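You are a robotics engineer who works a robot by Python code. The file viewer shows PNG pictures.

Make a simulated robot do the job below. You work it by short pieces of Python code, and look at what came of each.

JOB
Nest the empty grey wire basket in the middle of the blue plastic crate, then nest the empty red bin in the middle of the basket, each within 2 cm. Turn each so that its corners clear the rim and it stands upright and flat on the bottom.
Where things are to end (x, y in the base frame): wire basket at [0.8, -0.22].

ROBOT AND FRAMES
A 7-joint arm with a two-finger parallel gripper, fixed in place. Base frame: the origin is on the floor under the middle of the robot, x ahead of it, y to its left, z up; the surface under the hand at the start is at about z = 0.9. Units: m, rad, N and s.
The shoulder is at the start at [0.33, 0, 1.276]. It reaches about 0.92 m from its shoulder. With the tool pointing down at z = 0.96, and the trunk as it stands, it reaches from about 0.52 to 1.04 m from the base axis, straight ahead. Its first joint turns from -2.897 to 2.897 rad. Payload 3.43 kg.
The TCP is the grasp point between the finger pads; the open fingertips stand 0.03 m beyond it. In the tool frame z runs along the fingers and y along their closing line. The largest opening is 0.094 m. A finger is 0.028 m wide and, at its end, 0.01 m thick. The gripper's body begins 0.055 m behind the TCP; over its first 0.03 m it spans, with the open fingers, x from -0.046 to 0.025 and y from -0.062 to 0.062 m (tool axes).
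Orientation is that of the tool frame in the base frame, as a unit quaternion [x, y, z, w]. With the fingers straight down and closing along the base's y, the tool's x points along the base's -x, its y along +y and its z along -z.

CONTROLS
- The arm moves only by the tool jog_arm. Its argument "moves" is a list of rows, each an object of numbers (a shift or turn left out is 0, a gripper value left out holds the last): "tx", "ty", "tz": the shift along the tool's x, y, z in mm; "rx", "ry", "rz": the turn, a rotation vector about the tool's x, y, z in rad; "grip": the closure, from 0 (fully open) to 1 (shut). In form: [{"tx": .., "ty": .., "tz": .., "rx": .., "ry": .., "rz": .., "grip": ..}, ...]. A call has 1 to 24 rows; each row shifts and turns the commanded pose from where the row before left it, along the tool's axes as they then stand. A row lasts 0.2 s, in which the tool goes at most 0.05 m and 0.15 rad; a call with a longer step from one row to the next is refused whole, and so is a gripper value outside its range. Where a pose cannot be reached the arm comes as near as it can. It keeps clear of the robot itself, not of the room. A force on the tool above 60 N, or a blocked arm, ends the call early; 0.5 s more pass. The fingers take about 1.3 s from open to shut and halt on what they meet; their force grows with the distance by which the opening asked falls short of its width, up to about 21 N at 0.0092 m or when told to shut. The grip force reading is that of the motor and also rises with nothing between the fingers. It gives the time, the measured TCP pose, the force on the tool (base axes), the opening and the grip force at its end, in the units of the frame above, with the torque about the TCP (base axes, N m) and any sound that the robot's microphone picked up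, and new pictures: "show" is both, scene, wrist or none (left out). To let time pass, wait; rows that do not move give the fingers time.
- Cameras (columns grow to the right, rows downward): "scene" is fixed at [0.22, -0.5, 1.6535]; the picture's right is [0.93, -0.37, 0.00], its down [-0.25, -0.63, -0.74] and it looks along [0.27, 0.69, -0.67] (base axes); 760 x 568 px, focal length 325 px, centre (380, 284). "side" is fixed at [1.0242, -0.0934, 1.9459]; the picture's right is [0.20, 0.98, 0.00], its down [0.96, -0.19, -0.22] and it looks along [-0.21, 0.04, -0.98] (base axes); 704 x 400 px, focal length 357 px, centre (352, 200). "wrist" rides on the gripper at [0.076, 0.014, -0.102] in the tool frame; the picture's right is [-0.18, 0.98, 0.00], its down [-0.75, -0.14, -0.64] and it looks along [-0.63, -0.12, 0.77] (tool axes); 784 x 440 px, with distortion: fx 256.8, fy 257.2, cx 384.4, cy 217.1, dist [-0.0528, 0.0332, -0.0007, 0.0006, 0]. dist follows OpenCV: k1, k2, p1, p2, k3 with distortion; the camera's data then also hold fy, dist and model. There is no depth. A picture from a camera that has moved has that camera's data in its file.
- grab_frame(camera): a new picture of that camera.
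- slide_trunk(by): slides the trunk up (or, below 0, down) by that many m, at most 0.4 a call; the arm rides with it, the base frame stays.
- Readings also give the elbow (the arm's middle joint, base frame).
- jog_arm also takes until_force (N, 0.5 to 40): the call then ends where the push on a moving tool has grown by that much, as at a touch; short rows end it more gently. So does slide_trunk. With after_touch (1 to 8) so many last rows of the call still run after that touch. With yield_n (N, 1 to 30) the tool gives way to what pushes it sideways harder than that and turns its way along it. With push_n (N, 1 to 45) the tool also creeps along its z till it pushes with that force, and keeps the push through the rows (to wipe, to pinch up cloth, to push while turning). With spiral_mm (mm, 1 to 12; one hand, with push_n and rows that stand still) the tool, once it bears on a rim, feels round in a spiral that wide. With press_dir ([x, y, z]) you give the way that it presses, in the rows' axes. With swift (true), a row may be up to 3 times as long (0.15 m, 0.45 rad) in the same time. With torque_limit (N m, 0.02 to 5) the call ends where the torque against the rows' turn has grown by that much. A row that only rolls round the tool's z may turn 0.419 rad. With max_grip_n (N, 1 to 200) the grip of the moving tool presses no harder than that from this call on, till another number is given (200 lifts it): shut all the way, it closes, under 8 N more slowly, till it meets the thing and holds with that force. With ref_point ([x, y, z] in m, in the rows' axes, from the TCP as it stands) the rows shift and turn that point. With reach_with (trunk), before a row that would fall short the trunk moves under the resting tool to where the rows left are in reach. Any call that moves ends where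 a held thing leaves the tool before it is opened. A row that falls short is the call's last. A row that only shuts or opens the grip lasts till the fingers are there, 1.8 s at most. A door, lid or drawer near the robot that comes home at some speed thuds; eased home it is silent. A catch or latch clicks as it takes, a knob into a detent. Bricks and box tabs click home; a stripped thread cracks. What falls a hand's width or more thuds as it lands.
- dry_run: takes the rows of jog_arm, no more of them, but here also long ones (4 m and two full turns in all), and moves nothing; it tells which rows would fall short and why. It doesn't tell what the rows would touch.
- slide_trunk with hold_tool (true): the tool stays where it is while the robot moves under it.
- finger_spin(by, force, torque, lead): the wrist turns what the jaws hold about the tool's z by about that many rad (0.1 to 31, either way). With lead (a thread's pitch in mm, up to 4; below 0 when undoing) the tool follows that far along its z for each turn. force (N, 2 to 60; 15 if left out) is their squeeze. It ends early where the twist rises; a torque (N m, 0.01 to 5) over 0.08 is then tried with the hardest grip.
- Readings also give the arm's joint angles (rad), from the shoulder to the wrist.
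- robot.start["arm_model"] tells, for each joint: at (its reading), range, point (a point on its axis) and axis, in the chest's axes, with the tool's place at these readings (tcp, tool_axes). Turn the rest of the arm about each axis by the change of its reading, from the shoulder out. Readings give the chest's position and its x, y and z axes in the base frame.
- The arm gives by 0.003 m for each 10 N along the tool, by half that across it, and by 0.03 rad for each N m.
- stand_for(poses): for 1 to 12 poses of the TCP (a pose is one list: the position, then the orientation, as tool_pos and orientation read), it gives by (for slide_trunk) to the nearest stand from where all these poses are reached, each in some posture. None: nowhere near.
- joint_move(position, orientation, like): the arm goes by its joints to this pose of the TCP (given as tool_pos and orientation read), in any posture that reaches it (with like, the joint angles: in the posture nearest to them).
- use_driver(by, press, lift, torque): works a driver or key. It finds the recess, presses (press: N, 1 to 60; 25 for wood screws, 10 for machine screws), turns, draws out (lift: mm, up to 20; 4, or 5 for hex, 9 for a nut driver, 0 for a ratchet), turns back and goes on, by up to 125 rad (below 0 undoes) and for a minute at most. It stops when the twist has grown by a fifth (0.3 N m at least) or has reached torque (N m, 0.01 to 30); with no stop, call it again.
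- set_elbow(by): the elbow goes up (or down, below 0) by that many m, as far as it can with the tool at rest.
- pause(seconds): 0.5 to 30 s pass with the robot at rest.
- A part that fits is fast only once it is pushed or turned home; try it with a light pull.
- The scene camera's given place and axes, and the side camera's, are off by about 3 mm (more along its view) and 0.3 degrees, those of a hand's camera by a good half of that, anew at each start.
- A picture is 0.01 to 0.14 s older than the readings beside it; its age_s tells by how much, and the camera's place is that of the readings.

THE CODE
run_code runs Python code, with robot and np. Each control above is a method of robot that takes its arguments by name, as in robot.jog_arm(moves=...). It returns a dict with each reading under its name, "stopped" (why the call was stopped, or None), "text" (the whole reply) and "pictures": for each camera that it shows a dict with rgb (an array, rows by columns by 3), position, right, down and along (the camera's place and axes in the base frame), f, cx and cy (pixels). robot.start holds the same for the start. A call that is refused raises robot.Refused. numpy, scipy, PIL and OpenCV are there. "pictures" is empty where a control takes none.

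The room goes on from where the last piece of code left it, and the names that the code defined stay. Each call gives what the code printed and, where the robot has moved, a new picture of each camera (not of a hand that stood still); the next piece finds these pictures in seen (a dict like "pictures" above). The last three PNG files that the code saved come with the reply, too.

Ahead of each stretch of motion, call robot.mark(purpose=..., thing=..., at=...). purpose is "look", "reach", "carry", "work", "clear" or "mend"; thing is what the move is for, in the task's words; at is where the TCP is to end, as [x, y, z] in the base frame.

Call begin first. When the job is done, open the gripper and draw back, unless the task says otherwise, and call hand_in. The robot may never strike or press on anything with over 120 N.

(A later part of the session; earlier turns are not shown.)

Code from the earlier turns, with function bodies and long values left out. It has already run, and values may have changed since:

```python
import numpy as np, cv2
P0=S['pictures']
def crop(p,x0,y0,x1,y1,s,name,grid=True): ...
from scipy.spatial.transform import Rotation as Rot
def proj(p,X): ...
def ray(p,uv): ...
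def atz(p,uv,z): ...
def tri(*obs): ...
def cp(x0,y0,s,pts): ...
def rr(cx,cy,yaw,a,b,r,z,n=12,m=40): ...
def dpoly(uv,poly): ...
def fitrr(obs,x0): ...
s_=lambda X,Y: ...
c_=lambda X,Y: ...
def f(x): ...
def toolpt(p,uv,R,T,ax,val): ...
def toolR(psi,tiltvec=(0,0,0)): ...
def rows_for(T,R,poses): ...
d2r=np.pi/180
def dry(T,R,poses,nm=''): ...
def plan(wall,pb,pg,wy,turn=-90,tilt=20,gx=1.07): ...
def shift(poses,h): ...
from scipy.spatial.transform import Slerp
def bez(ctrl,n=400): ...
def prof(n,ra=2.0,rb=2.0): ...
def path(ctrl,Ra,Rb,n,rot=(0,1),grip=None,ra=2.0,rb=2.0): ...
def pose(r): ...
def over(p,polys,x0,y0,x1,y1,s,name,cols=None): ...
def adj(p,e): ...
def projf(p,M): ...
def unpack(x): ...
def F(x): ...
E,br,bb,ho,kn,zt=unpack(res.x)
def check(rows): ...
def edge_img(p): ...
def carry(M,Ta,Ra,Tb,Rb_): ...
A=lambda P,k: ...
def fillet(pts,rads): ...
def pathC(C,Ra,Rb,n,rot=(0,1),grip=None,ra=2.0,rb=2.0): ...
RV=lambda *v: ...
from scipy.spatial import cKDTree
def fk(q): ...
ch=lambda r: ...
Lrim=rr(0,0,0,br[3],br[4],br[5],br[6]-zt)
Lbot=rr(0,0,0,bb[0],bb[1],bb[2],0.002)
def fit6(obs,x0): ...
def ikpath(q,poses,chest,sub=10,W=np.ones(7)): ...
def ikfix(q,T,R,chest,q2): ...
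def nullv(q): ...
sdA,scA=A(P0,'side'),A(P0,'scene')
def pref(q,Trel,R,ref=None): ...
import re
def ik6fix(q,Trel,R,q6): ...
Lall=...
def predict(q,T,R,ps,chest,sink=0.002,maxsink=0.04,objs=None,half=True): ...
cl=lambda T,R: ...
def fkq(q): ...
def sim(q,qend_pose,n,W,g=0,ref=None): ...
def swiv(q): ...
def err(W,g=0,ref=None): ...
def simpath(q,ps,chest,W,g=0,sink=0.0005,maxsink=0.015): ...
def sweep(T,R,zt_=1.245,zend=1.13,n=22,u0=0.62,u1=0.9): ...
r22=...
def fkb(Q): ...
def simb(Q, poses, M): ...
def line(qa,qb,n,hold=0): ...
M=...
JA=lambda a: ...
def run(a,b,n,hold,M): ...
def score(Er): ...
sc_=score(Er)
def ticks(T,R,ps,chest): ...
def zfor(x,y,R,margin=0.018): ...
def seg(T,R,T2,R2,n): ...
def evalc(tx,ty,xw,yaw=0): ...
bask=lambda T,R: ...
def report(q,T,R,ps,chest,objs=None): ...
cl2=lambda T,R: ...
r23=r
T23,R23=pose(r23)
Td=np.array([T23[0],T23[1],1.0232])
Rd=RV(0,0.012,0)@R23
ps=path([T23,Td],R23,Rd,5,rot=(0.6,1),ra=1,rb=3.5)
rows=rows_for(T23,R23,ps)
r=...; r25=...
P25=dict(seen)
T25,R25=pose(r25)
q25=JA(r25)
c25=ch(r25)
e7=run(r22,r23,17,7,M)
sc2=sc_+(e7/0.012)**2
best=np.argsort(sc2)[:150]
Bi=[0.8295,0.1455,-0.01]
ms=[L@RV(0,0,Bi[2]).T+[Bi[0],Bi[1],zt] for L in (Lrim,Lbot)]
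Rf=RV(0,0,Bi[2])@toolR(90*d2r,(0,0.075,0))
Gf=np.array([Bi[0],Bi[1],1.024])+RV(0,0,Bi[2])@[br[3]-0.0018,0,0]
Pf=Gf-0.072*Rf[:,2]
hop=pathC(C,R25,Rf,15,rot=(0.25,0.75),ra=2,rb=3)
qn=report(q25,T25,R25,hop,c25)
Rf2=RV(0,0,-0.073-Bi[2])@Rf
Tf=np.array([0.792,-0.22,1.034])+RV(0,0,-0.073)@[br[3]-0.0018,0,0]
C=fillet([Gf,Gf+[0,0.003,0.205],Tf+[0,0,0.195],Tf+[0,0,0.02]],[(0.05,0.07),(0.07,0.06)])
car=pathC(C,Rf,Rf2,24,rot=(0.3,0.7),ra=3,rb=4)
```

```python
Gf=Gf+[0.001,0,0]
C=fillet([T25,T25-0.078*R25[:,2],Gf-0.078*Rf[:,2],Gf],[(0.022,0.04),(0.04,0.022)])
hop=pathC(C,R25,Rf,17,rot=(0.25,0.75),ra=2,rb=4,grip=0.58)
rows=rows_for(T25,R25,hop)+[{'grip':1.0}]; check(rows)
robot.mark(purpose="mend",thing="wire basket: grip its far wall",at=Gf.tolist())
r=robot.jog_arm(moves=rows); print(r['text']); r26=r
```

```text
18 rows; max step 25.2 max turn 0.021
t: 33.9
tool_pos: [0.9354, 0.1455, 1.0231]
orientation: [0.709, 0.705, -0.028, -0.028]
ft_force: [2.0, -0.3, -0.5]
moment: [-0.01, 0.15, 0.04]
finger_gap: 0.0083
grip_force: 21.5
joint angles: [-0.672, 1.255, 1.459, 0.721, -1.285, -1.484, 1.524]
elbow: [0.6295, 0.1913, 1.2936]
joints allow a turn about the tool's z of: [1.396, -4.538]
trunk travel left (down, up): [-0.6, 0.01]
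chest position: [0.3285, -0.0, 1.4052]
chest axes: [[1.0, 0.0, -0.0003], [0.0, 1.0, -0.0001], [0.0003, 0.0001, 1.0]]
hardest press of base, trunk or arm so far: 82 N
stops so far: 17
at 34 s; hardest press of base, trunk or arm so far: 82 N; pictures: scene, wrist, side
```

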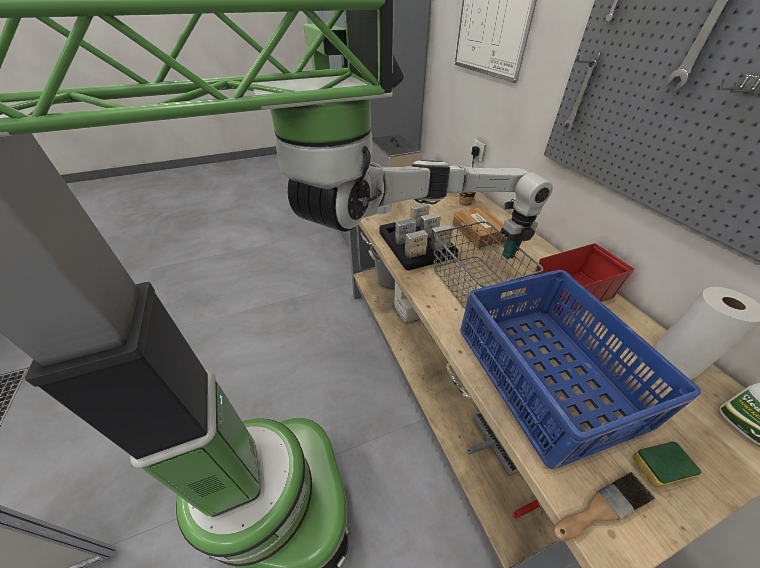

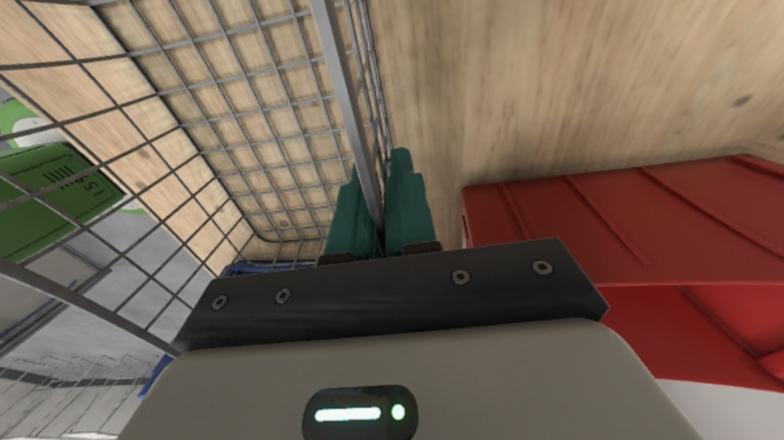

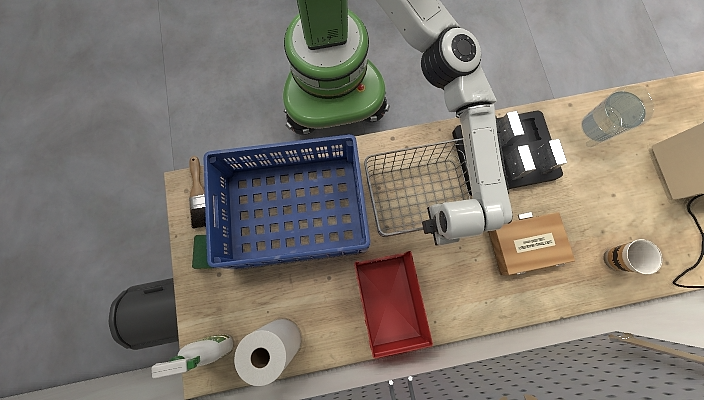

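```python
P26=dict(seen); T26,R26=pose(r26); q26=JA(r26); c26=ch(r26)
Bh_R=R26.T@RV(0,0,-0.008); Bh_t=R26.T@(np.array([0.8315,0.1455,zt])-T26)
bask=lambda T,R: (Lall@Bh_R.T+Bh_t)@R.T+T
ms=[(L@Bh_R.T+Bh_t)@R26.T+T26 for L in (Lrim,Lbot)]
over(A(P26,'side'),ms,355,125,505,245,8,'a.png'); over(A(P26,'wrist'),ms,0,0,480,380,2,'b.png')
Rlev=RV(0,0,-0.073)@Bh_R.T; Tset=np.array([0.792,-0.220,0.911])-Rlev@Bh_t; print(Tset)
Rc=RV(0,0,-0.073)@RV(0,0.014,0)@Bh_R.T
C=fillet([T26,T26+[0.004,0.002,0.05],(0.962,0.149,1.232),(Tset[0],Tset[1],1.232),Tset+[0,0,0.026]],[(0.02,0.03),(0.055,0.07),(0.07,0.06)])
car=pathC(C,R26,Rc,24,rot=(0.1,0.7),ra=3,rb=4); rows=rows_for(T26,R26,car); check(rows)
binpts=cKDTree(np.array([[x,y,z] for x in (0.98,0.99,1.0) for y in np.arange(-0.08,0.071,0.005) for z in np.arange(0.9,1.028,0.005)]))
report(q26,T26,R26,car,c26,lambda T,R: cl2(T,R)+' bin %.3f'%binpts.query(bask(T,R))[0].min())
print(robot.dry_run(moves=rows)['text'])
```

```text
[ 0.89568059 -0.22674875  1.0329631 ]
24 rows; max step 35.0 max turn 0.005
[0.936 0.146 1.029] q1 -0.66..-0.66 q2 med 1.261 max 1.265 q4 0.70 q6 -1.49 q7 1.53 crate 0.016 parts 0.048 low 0.907 tray 0.011 bin 0.045
[0.937 0.146 1.046] q1 -0.67..-0.67 q2 med 1.282 max 1.289 q4 0.73 q6 -1.52 q7 1.52 crate 0.016 parts 0.048 low 0.924 tray 0.011 bin 0.045
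[0.94  0.147 1.075] q1 -0.68..-0.68 q2 med 1.318 max 1.329 q4 0.75 q6 -1.56 q7 1.51 crate 0.020 parts 0.049 low 0.953 tray 0.032 bin 0.045
[0.945 0.148 1.11 ] q1 -0.68..-0.68 q2 med 1.363 max 1.380 q4 0.76 q6 -1.62 q7 1.51 crate 0.023 parts 0.051 low 0.988 tray 0.066 bin 0.042
[0.95  0.148 1.145] q1 -0.67..-0.66 q2 med 1.411 max 1.434 q4 0.75 q6 -1.67 q7 1.52 crate 0.028 parts 0.051 low 1.023 tray 0.100 bin 0.040
[0.954 0.148 1.179] q1 -0.65..-0.65 q2 med 1.459 max 1.487 q4 0.73 q6 -1.71 q7 1.53 crate 0.032 parts 0.065 low 1.057 tray 0.134 bin 0.050
[0.957 0.138 1.212] q1 -0.64..-0.63 q2 med 1.503 max 1.537 q4 0.72 q6 -1.76 q7 1.52 crate 0.033 parts 0.095 low 1.090 tray 0.168 bin 0.075
[0.954 0.109 1.229] q1 -0.62..-0.61 q2 med 1.518 max 1.562 q4 0.78 q6 -1.79 q7 1.45 crate 0.040 parts 0.127 low 1.107 tray 0.190 bin 0.091
[0.949 0.074 1.232] q1 -0.60..-0.59 q2 med 1.514 max 1.568 q4 0.86 q6 -1.80 q7 1.36 crate 0.041 parts 0.154 low 1.110 tray 0.204 bin 0.096
[0.943 0.04  1.232] q1 -0.58..-0.56 q2 med 1.509 max 1.571 q4 0.92 q6 -1.81 q7 1.28 crate 0.041 parts 0.181 low 1.110 tray 0.219 bin 0.098
[0.937 0.006 1.232] q1 -0.55..-0.53 q2 med 1.506 max 1.573 q4 0.96 q6 -1.81 q7 1.21 crate 0.041 parts 0.211 low 1.110 tray 0.238 bin 0.100
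[ 0.931 -0.029  1.232] q1 -0.51..-0.49 q2 med 1.503 max 1.575 q4 0.99 q6 -1.81 q7 1.14 crate 0.041 parts 0.241 low 1.110 tray 0.260 bin 0.102
[ 0.925 -0.063  1.232] q1 -0.46..-0.44 q2 med 1.503 max 1.577 q4 1.01 q6 -1.81 q7 1.08 crate 0.041 parts 0.272 low 1.110 tray 0.284 bin 0.105
[ 0.918 -0.098  1.232] q1 -0.41..-0.39 q2 med 1.503 max 1.579 q4 1.02 q6 -1.80 q7 1.02 crate 0.041 parts 0.304 low 1.110 tray 0.310 bin 0.108
[ 0.912 -0.132  1.232] q1 -0.35..-0.33 q2 med 1.505 max 1.582 q4 1.01 q6 -1.80 q7 0.97 crate 0.041 parts 0.336 low 1.110 tray 0.337 bin 0.112
[ 0.906 -0.167  1.232] q1 -0.28..-0.27 q2 med 1.507 max 1.586 q4 1.00 q6 -1.79 q7 0.93 crate 0.041 parts 0.368 low 1.110 tray 0.366 bin 0.115
[ 0.9   -0.2    1.224] q1 -0.22..-0.20 q2 med 1.501 max 1.579 q4 0.97 q6 -1.77 q7 0.89 crate 0.043 parts 0.399 low 1.102 tray 0.390 bin 0.113
[ 0.896 -0.222  1.198] q1 -0.17..-0.16 q2 med 1.472 max 1.545 q4 0.95 q6 -1.73 q7 0.86 crate 0.042 parts 0.416 low 1.077 tray 0.400 bin 0.103
[ 0.896 -0.227  1.164] q1 -0.16..-0.15 q2 med 1.429 max 1.492 q4 0.94 q6 -1.68 q7 0.87 crate 0.039 parts 0.417 low 1.042 tray 0.392 bin 0.092
[ 0.896 -0.227  1.129] q1 -0.15..-0.15 q2 med 1.387 max 1.439 q4 0.92 q6 -1.63 q7 0.88 crate 0.037 parts 0.414 low 1.007 tray 0.383 bin 0.088
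[ 0.896 -0.227  1.098] q1 -0.15..-0.14 q2 med 1.350 max 1.391 q4 0.89 q6 -1.58 q7 0.90 crate 0.035 parts 0.412 low 0.977 tray 0.377 bin 0.085
[ 0.896 -0.227  1.076] q1 -0.14..-0.13 q2 med 1.324 max 1.366 q4 0.87 q6 -1.55 q7 0.91 crate 0.034 parts 0.410 low 0.955 tray 0.374 bin 0.083
[ 0.896 -0.227  1.063] q1 -0.13..-0.13 q2 med 1.308 max 1.351 q4 0.85 q6 -1.53 q7 0.92 crate 0.033 parts 0.409 low 0.942 tray 0.373 bin 0.082
[ 0.896 -0.227  1.059] q1 -0.13..-0.12 q2 med 1.302 max 1.346 q4 0.84 q6 -1.52 q7 0.93 crate 0.033 parts 0.409 low 0.937 tray 0.373 bin 0.081
every row is in reach
at 34 s; hardest press of base, trunk or arm so far: 82 N; pictures: scene, wrist, side, a.png, b.png
```

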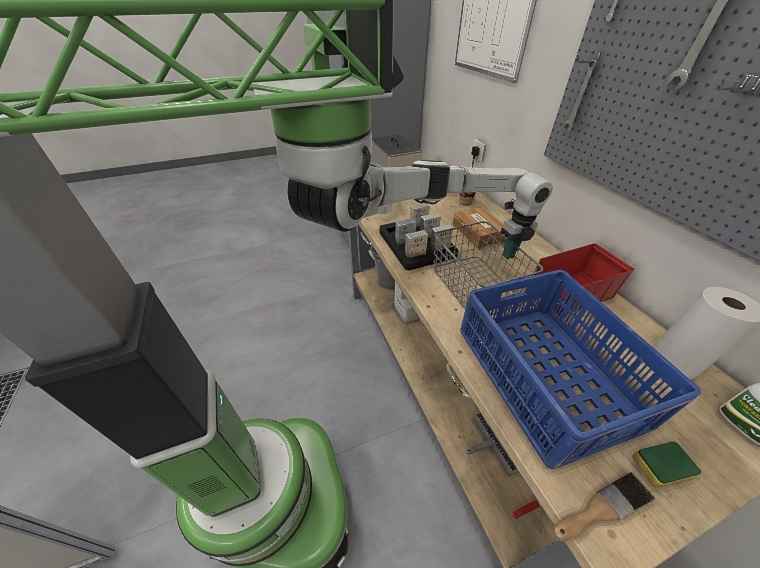

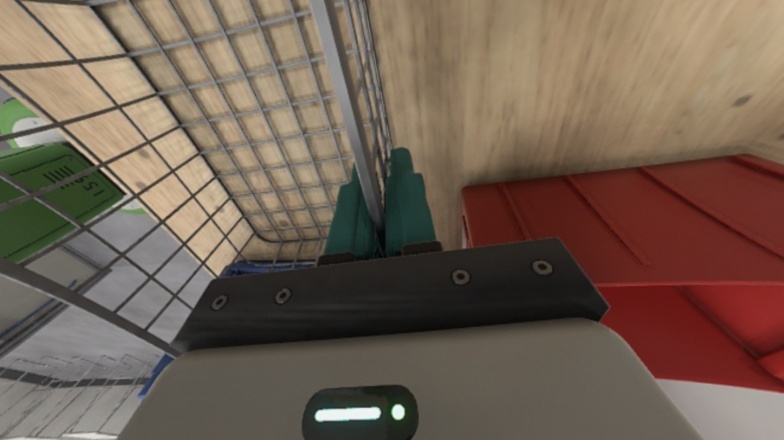

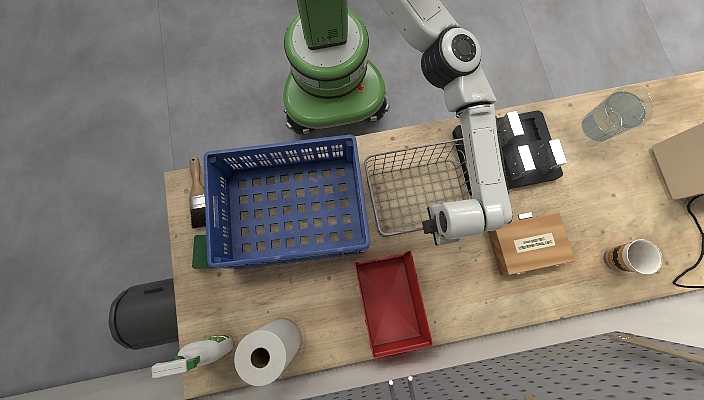

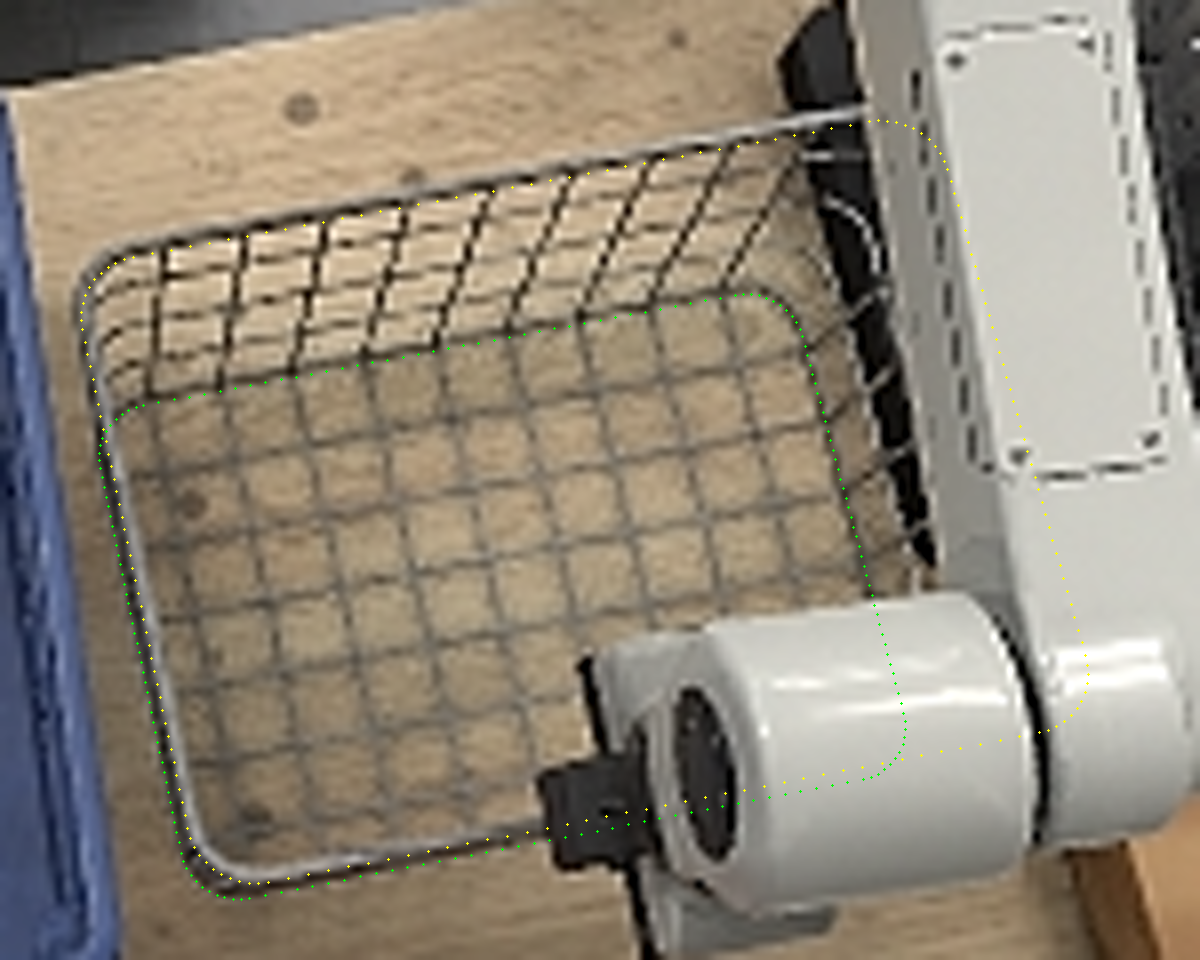

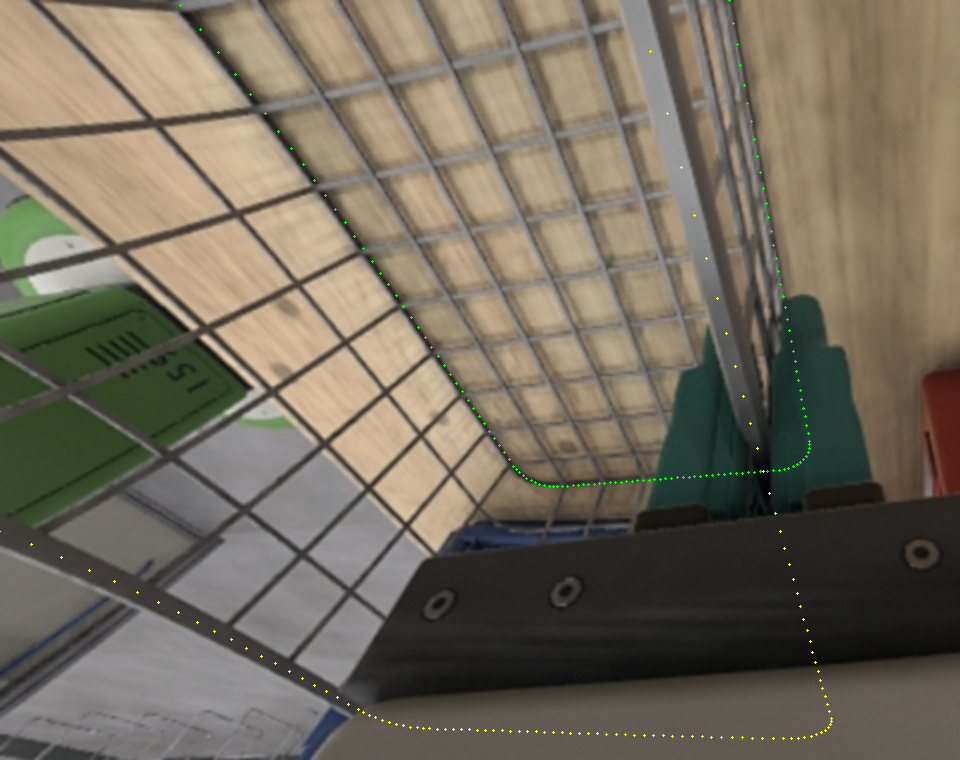

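```python
robot.mark(purpose="carry",thing="wire basket",at=Tset.tolist())
r=robot.jog_arm(moves=rows); print(r['text']); r27=r
T27,R27=pose(r27); print(Tset,Rot.from_matrix(R27@Rlev.T).as_rotvec().round(3))
```

```text
t: 39.8
tool_pos: [0.8926, -0.2276, 1.0592]
orientation: [0.733, 0.678, -0.031, -0.033]
ft_force: [0.5, 0.9, -5.0]
moment: [0.01, -0.58, -0.01]
finger_gap: 0.0084
grip_force: 21.0
joint angles: [-0.141, 1.285, 1.463, 0.885, -1.335, -1.541, 0.908]
elbow: [0.6894, 0.0132, 1.3036]
joints allow a turn about the tool's z of: [2.094, -3.84]
trunk travel left (down, up): [-0.6, 0.01]
chest position: [0.3286, -0.0001, 1.4055]
chest axes: [[1.0, 0.0, -0.0004], [0.0, 1.0, 0.0], [0.0004, 0.0, 1.0]]
hardest press of base, trunk or arm so far: 82 N
stops so far: 17
[ 0.89568059 -0.22674875  1.0329631 ] [ 0.     0.011 -0.007]
at 40 s; hardest press of base, trunk or arm so far: 82 N; pictures: scene, wrist, side
```

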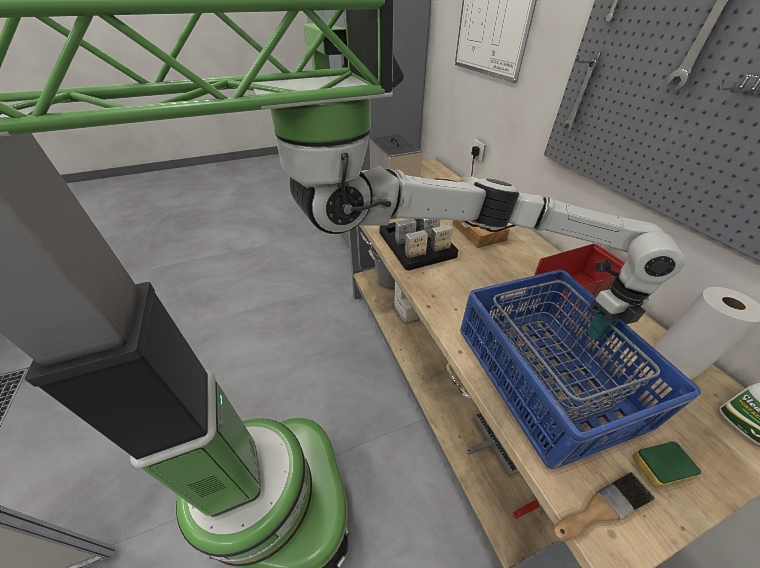

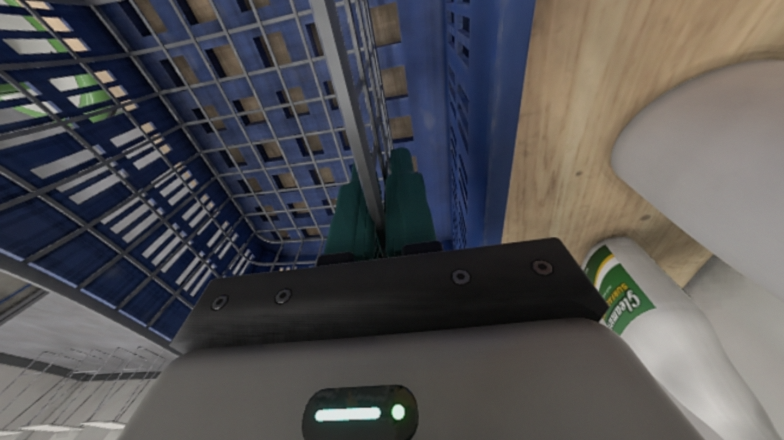

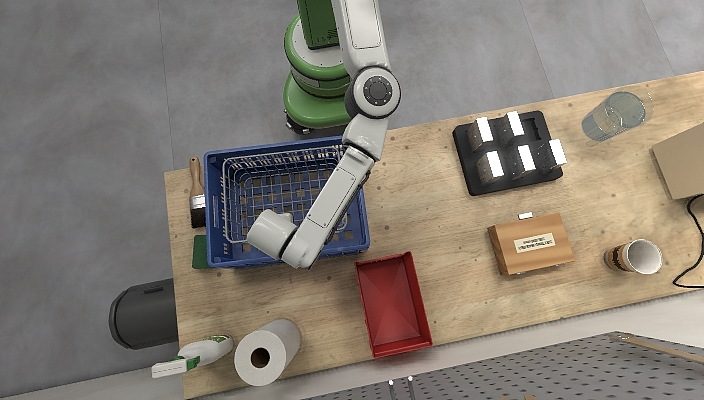

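```python
P27=dict(seen)
ms=[(L@Bh_R.T+Bh_t)@R27.T+T27 for L in (Lrim,Lbot)]
print('basket centre',(R27@Bh_t+T27).round(4),Rot.from_matrix(R27@Bh_R).as_rotvec().round(3))
def holes(cx,cy,yaw,z=0.911):
    return np.array([RV(0,0,yaw)@[(j-2)*0.0479,(i-3.5)*0.0423,0]+[cx,cy,z] for i in range(8) for j in range(5)])
def bright(p,g=0.6): q=dict(p); q['rgb']=(255*(p['rgb']/255.)**g).astype(np.uint8); return q
cr=[rr(0.794,-0.22,-0.073,0.139,0.19,0.005,1.069),np.vstack([rr(h[0],h[1],-0.073,0.013,0.012,0.0005,0.911,n=2,m=6) for h in holes(0.7935,-0.22,-0.073)])]
over(bright(A(P27,'wrist')),ms+cr,120,0,560,300,3,'a.png'); over(bright(A(P27,'scene')),ms+cr[:1],455,260,710,475,5,'b.png'); over(bright(A(P27,'side')),ms+cr[:1],195,125,380,280,7,'c.png')
```

```text
basket centre [ 0.7876 -0.22    0.9384] [-0.     0.011 -0.08 ]
at 40 s; hardest press of base, trunk or arm so far: 82 N; pictures: a.png, b.png, c.png
```

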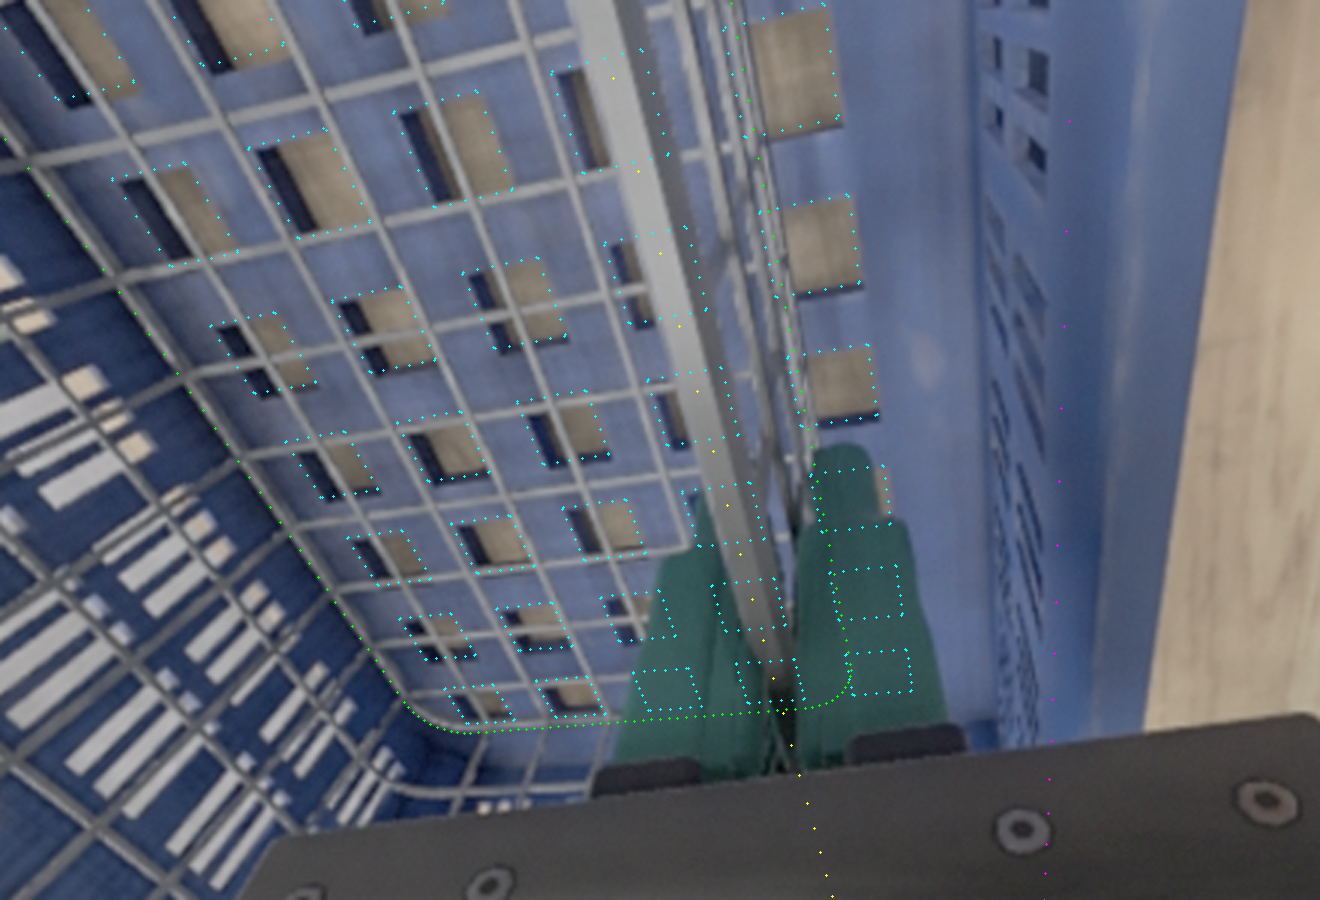

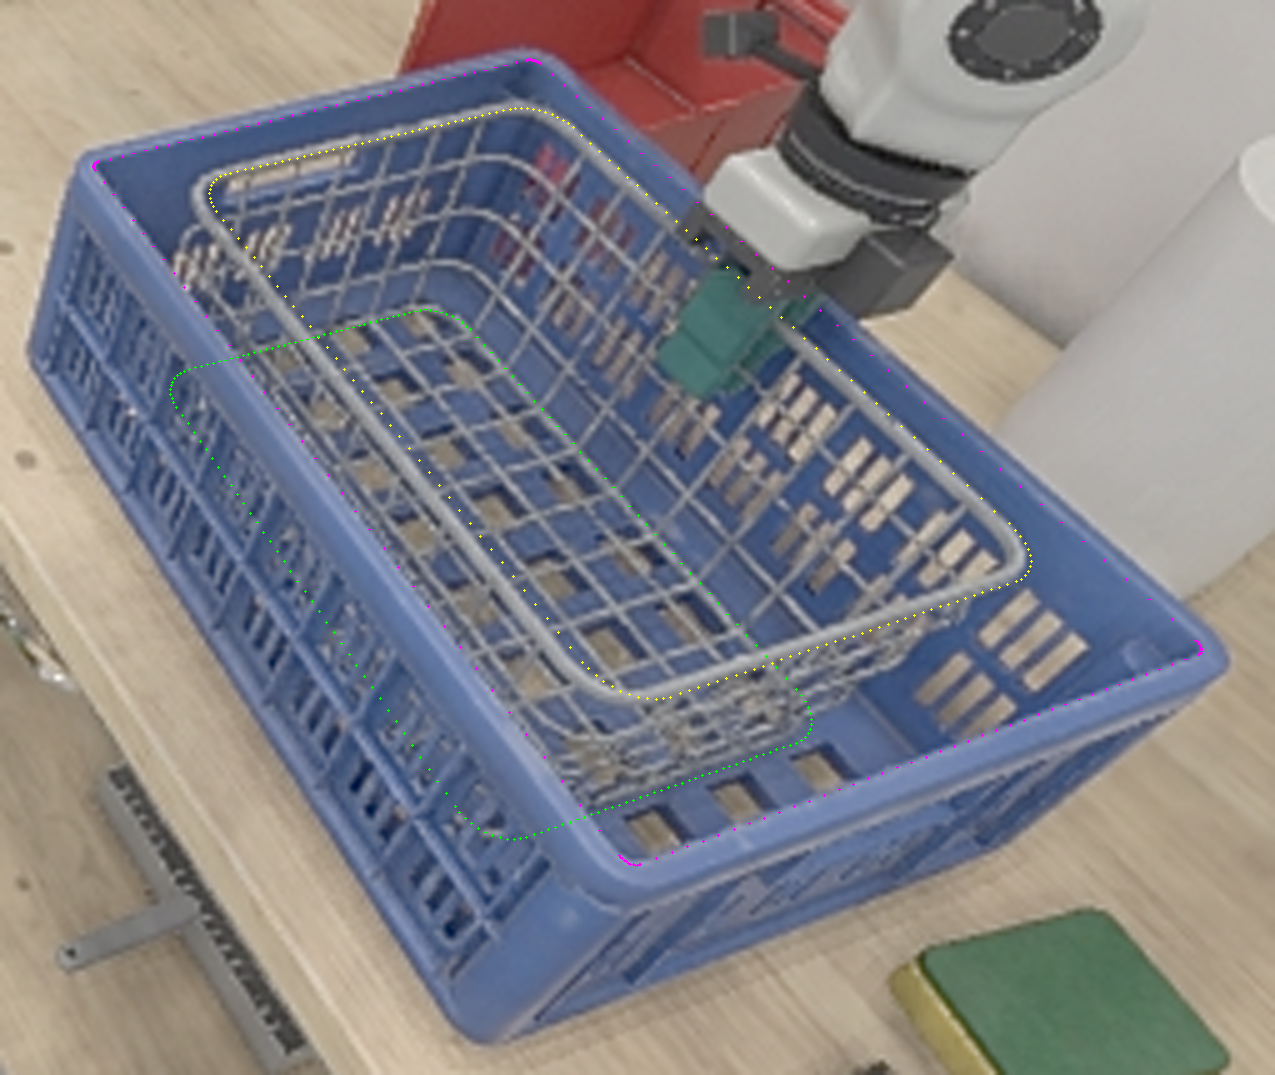

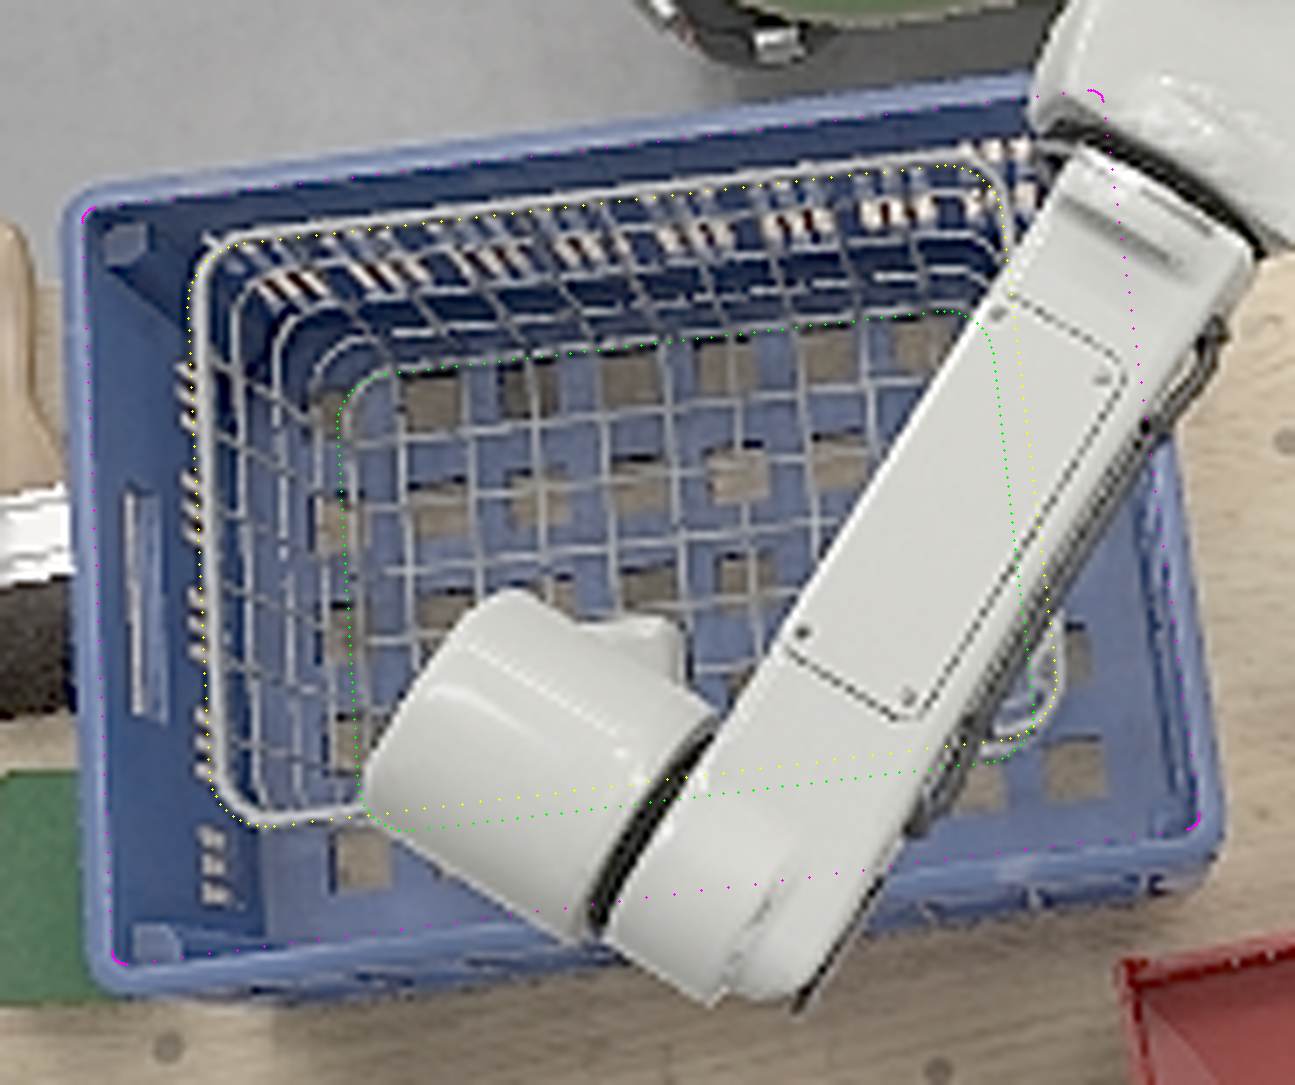

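```python
Rs=RV(0,-0.010,0.006)@R27; Ts_=np.array([0.792,-0.2205,0.911])-Rs@Bh_t; print(Ts_)
dz=np.cumsum([5,5,5,4,3,2,2,1.5,1.5,1.5])/1000; wv=np.clip(dz/0.019,0,1); sl=Slerp([0,1],Rot.from_matrix([R27,Rs]))
ps=[(np.r_[T27[:2]+(Ts_[:2]-T27[:2])*w,T27[2]-z],sl(w).as_matrix()) for z,w in zip(dz,wv)]
rows=rows_for(T27,R27,ps); check(rows)
robot.mark(purpose="carry",thing="wire basket",at=Ts_.tolist())
r=robot.jog_arm(moves=rows,until_force=4); print(r['text']); r28=r
```

```text
[ 0.8958507  -0.22742379  1.03280846]
10 rows; max step 5.1 max turn 0.003
t: 41.9
tool_pos: [0.8956, -0.2281, 1.0342]
orientation: [0.731, 0.682, -0.029, -0.03]
ft_force: [-0.1, 0.2, -3.3]
moment: [-0.09, -0.46, 0.04]
finger_gap: 0.0083
grip_force: 21.5
joint angles: [-0.12, 1.251, 1.459, 0.831, -1.311, -1.503, 0.932]
elbow: [0.6862, 0.0043, 1.2893]
joints allow a turn about the tool's z of: [2.094, -4.014]
trunk travel left (down, up): [-0.599, 0.011]
chest position: [0.3286, -0.0001, 1.4055]
chest axes: [[1.0, 0.0, -0.0003], [0.0, 1.0, 0.0], [0.0003, 0.0, 1.0]]
hardest press of base, trunk or arm so far: 82 N
stops so far: 17
stopped in row 8: the force on the tool changed by as much as was asked; the commanded pose now lies on the row's line, as far along as the tool got
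at 42 s; hardest press of base, trunk or arm so far: 82 N; pictures: scene, wrist, side
```

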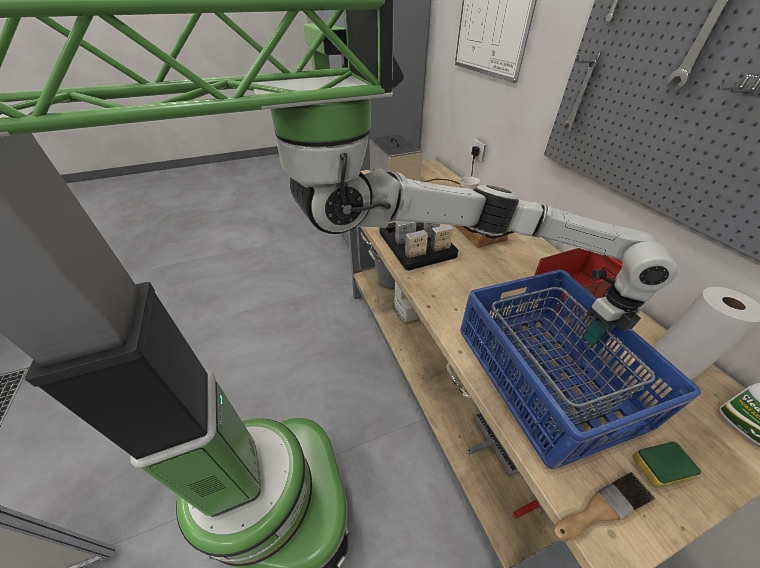

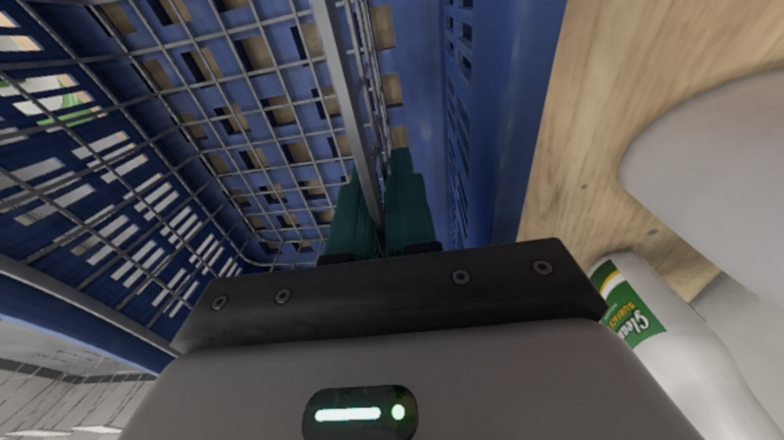

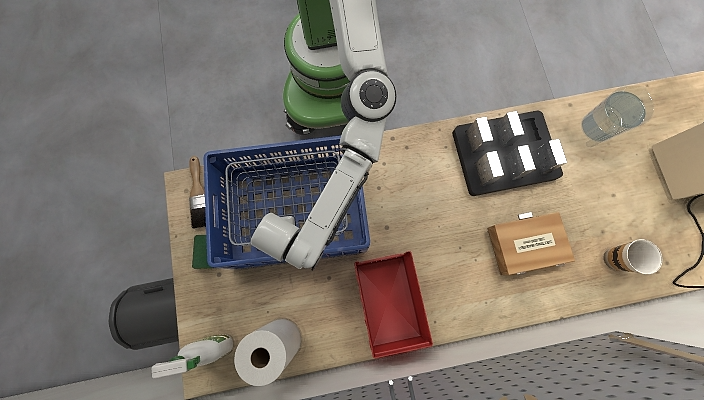

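```python
P28=dict(seen); T28,R28=pose(r28); q28=JA(r28); c28=ch(r28)
w26=A(P26,'wrist')
print('back +y top',tri((sdA,s_(740,842)),(scA,c_(677,119))))
print('back -y top',tri((sdA,s_(265,945)),(scA,c_(1031,350))))
print('front +y top',tri((sdA,s_(568,90)),(scA,c_(186,260))))
print('front -y top',atz(sdA,s_(120,180),1.026))
def aty(p,uv,ax,val): d=ray(p,uv); return (p['position']+d*(val-p['position'][ax])/d[ax]).round(4)
for uv in [(462,187),(500,184),(565,177),(648,265),(637,168),(737,156),(610,284),(783,287)]: print(uv,aty(w26,uv,1,0.0675))
print('wall foot',atz(sdA,(435,345.5),0.9).round(3),atz(sdA,(300,373),0.9).round(3))
print('pegboard corner',tri((sdA,(612,333)),(scA,(545,154))))
for x in (1.22,1.23,1.24,1.25): print(x,aty(scA,(545,154),0,x),aty(scA,(759,257),0,x),aty(sdA,(400,378),0,x))
crop(P26['wrist'],440,130,784,440,4,'a.png'); crop(P0['side'],330,320,660,400,4,'b.png'); crop(P0['scene'],520,0,760,280,4,'c.png')
```

```text
back +y top (array([1.216 , 0.0674, 1.0243]), [array([-0.1,  0.1]), array([-0.1, -0. ])])
back -y top (array([ 1.2153, -0.0788,  1.0248]), [array([ 0.3, -0.3]), array([0.4, 0.1])])
front +y top (array([0.9858, 0.0679, 1.0256]), [array([-0.4,  0.3]), array([-0.4, -0.2])])
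front -y top [ 0.98465047 -0.0771967   1.026     ]
(462, 187) [0.9894 0.0675 0.9061]
(500, 184) [1.0249 0.0675 0.908 ]
(565, 177) [1.0825 0.0675 0.9082]
(648, 265) [1.0861 0.0675 1.011 ]
(637, 168) [1.1406 0.0675 0.9068]
(737, 156) [1.2037 0.0675 0.9069]
(610, 284) [1.0595 0.0675 1.0235]
(783, 287) [1.1276 0.0675 1.0261]
wall foot [1.245 0.097 0.9  ] [ 1.24  -0.279  0.9  ]
pegboard corner (array([1.2274, 0.3913, 1.2033]), [array([ 0.8, -0.6]), array([0.4, 0.3])])
1.22 [1.22   0.3871 1.2069] [ 1.22   -0.276   1.2073] [ 1.22   -0.0399  1.2218]
1.23 [1.23   0.396  1.2024] [ 1.23   -0.2737  1.2028] [ 1.23   -0.0371  1.1845]
1.24 [1.24   0.4048 1.1979] [ 1.24   -0.2715  1.1983] [ 1.24   -0.0344  1.1473]
1.25 [1.25   0.4137 1.1934] [ 1.25   -0.2692  1.1938] [ 1.25   -0.0316  1.11  ]
at 42 s; hardest press of base, trunk or arm so far: 82 N; pictures: a.png, b.png, c.png
```

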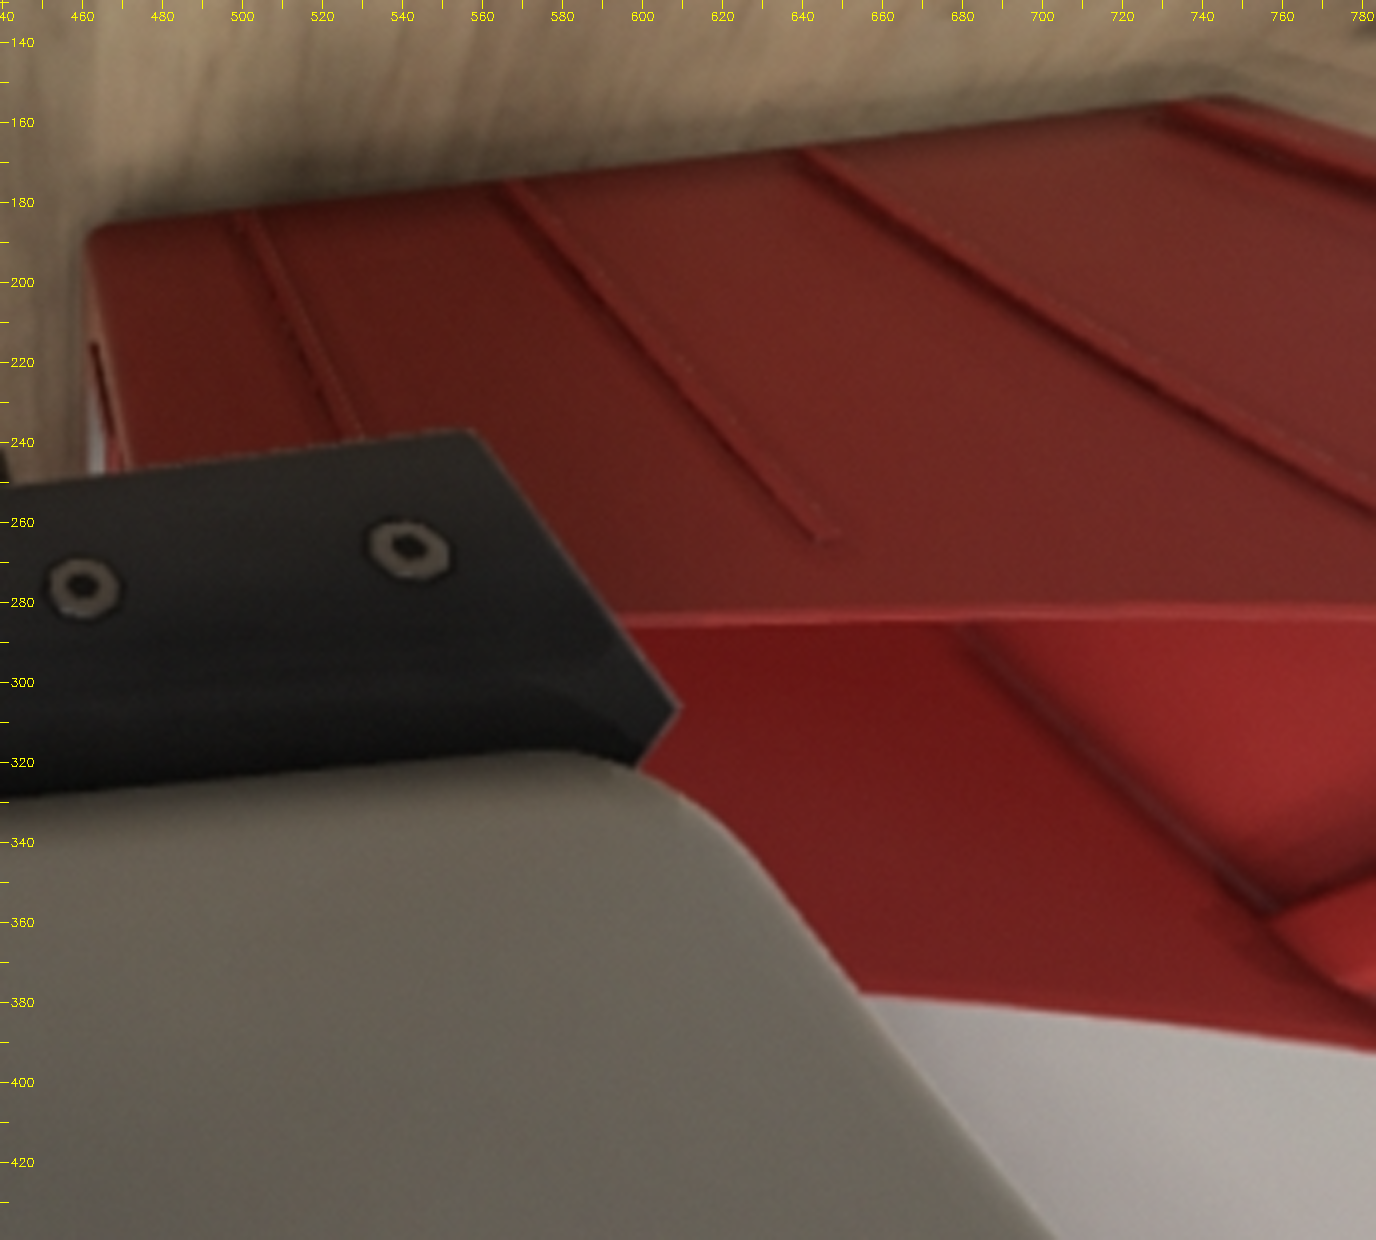

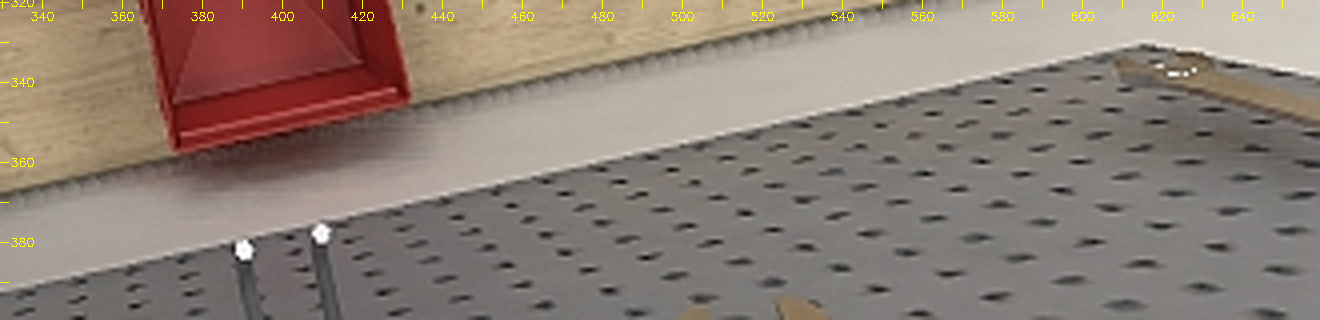

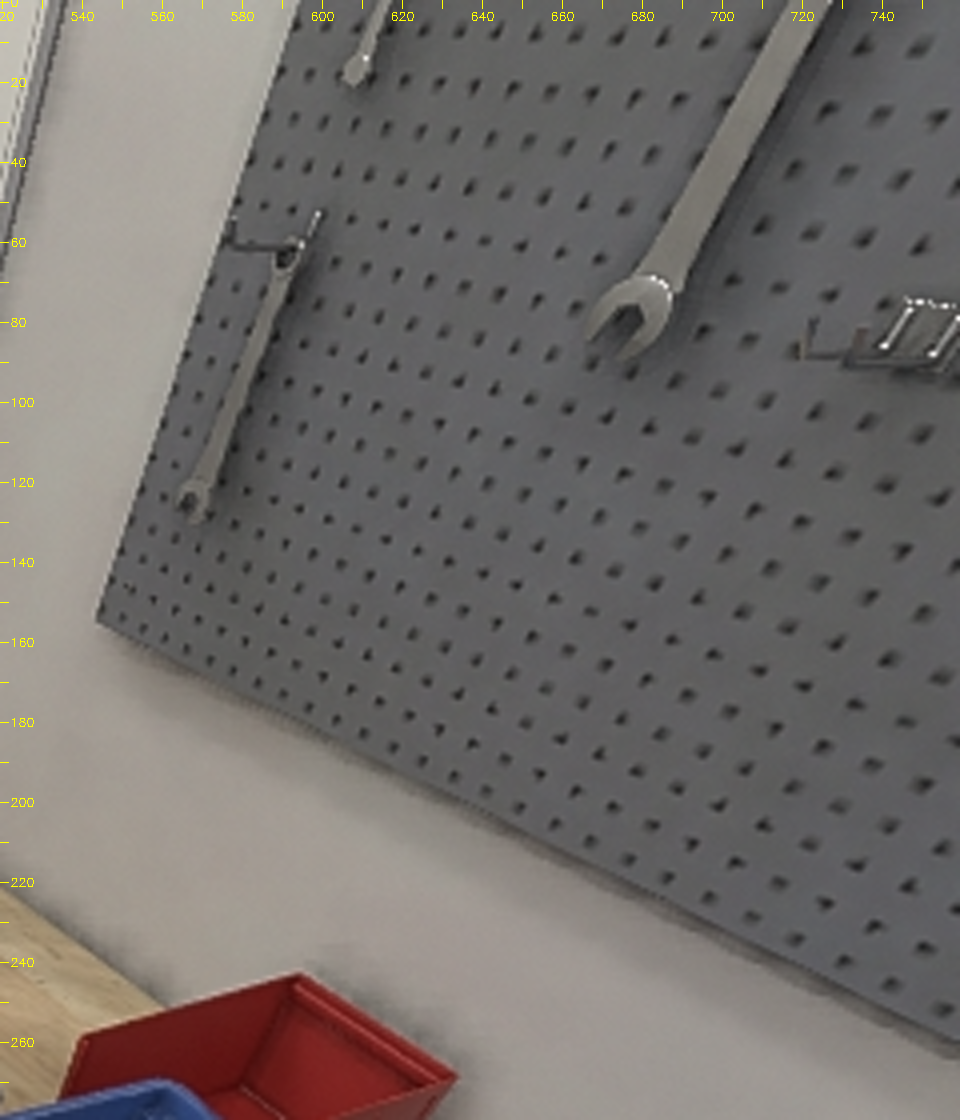

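```python
ps=[(T28+[0,0,-0.0012],RV(0,-0.012,0)@R28)]
rows=rows_for(T28,R28,ps)+[{'grip':0.815}]
robot.mark(purpose="clear",thing="wire basket",at=(T28-0.085*R28[:,2]).tolist())
r=robot.jog_arm(moves=rows); print(r['text']); r29=r
```

```text
t: 43.0
tool_pos: [0.8957, -0.2261, 1.0354]
orientation: [0.73, 0.682, -0.023, -0.028]
ft_force: [-1.3, -0.5, -0.6]
moment: [0.01, 0.03, 0.02]
finger_gap: 0.0174
grip_force: 0.0
joint angles: [-0.127, 1.25, 1.463, 0.846, -1.3, -1.497, 0.92]
elbow: [0.6862, 0.0078, 1.292]
joints allow a turn about the tool's z of: [2.094, -4.014]
trunk travel left (down, up): [-0.599, 0.011]
chest position: [0.3284, -0.0001, 1.4056]
chest axes: [[1.0, 0.0, -0.0002], [0.0, 1.0, 0.0], [0.0002, 0.0, 1.0]]
hardest press of base, trunk or arm so far: 82 N
stops so far: 17
at 43 s; hardest press of base, trunk or arm so far: 82 N; pictures: scene, wrist, side
```

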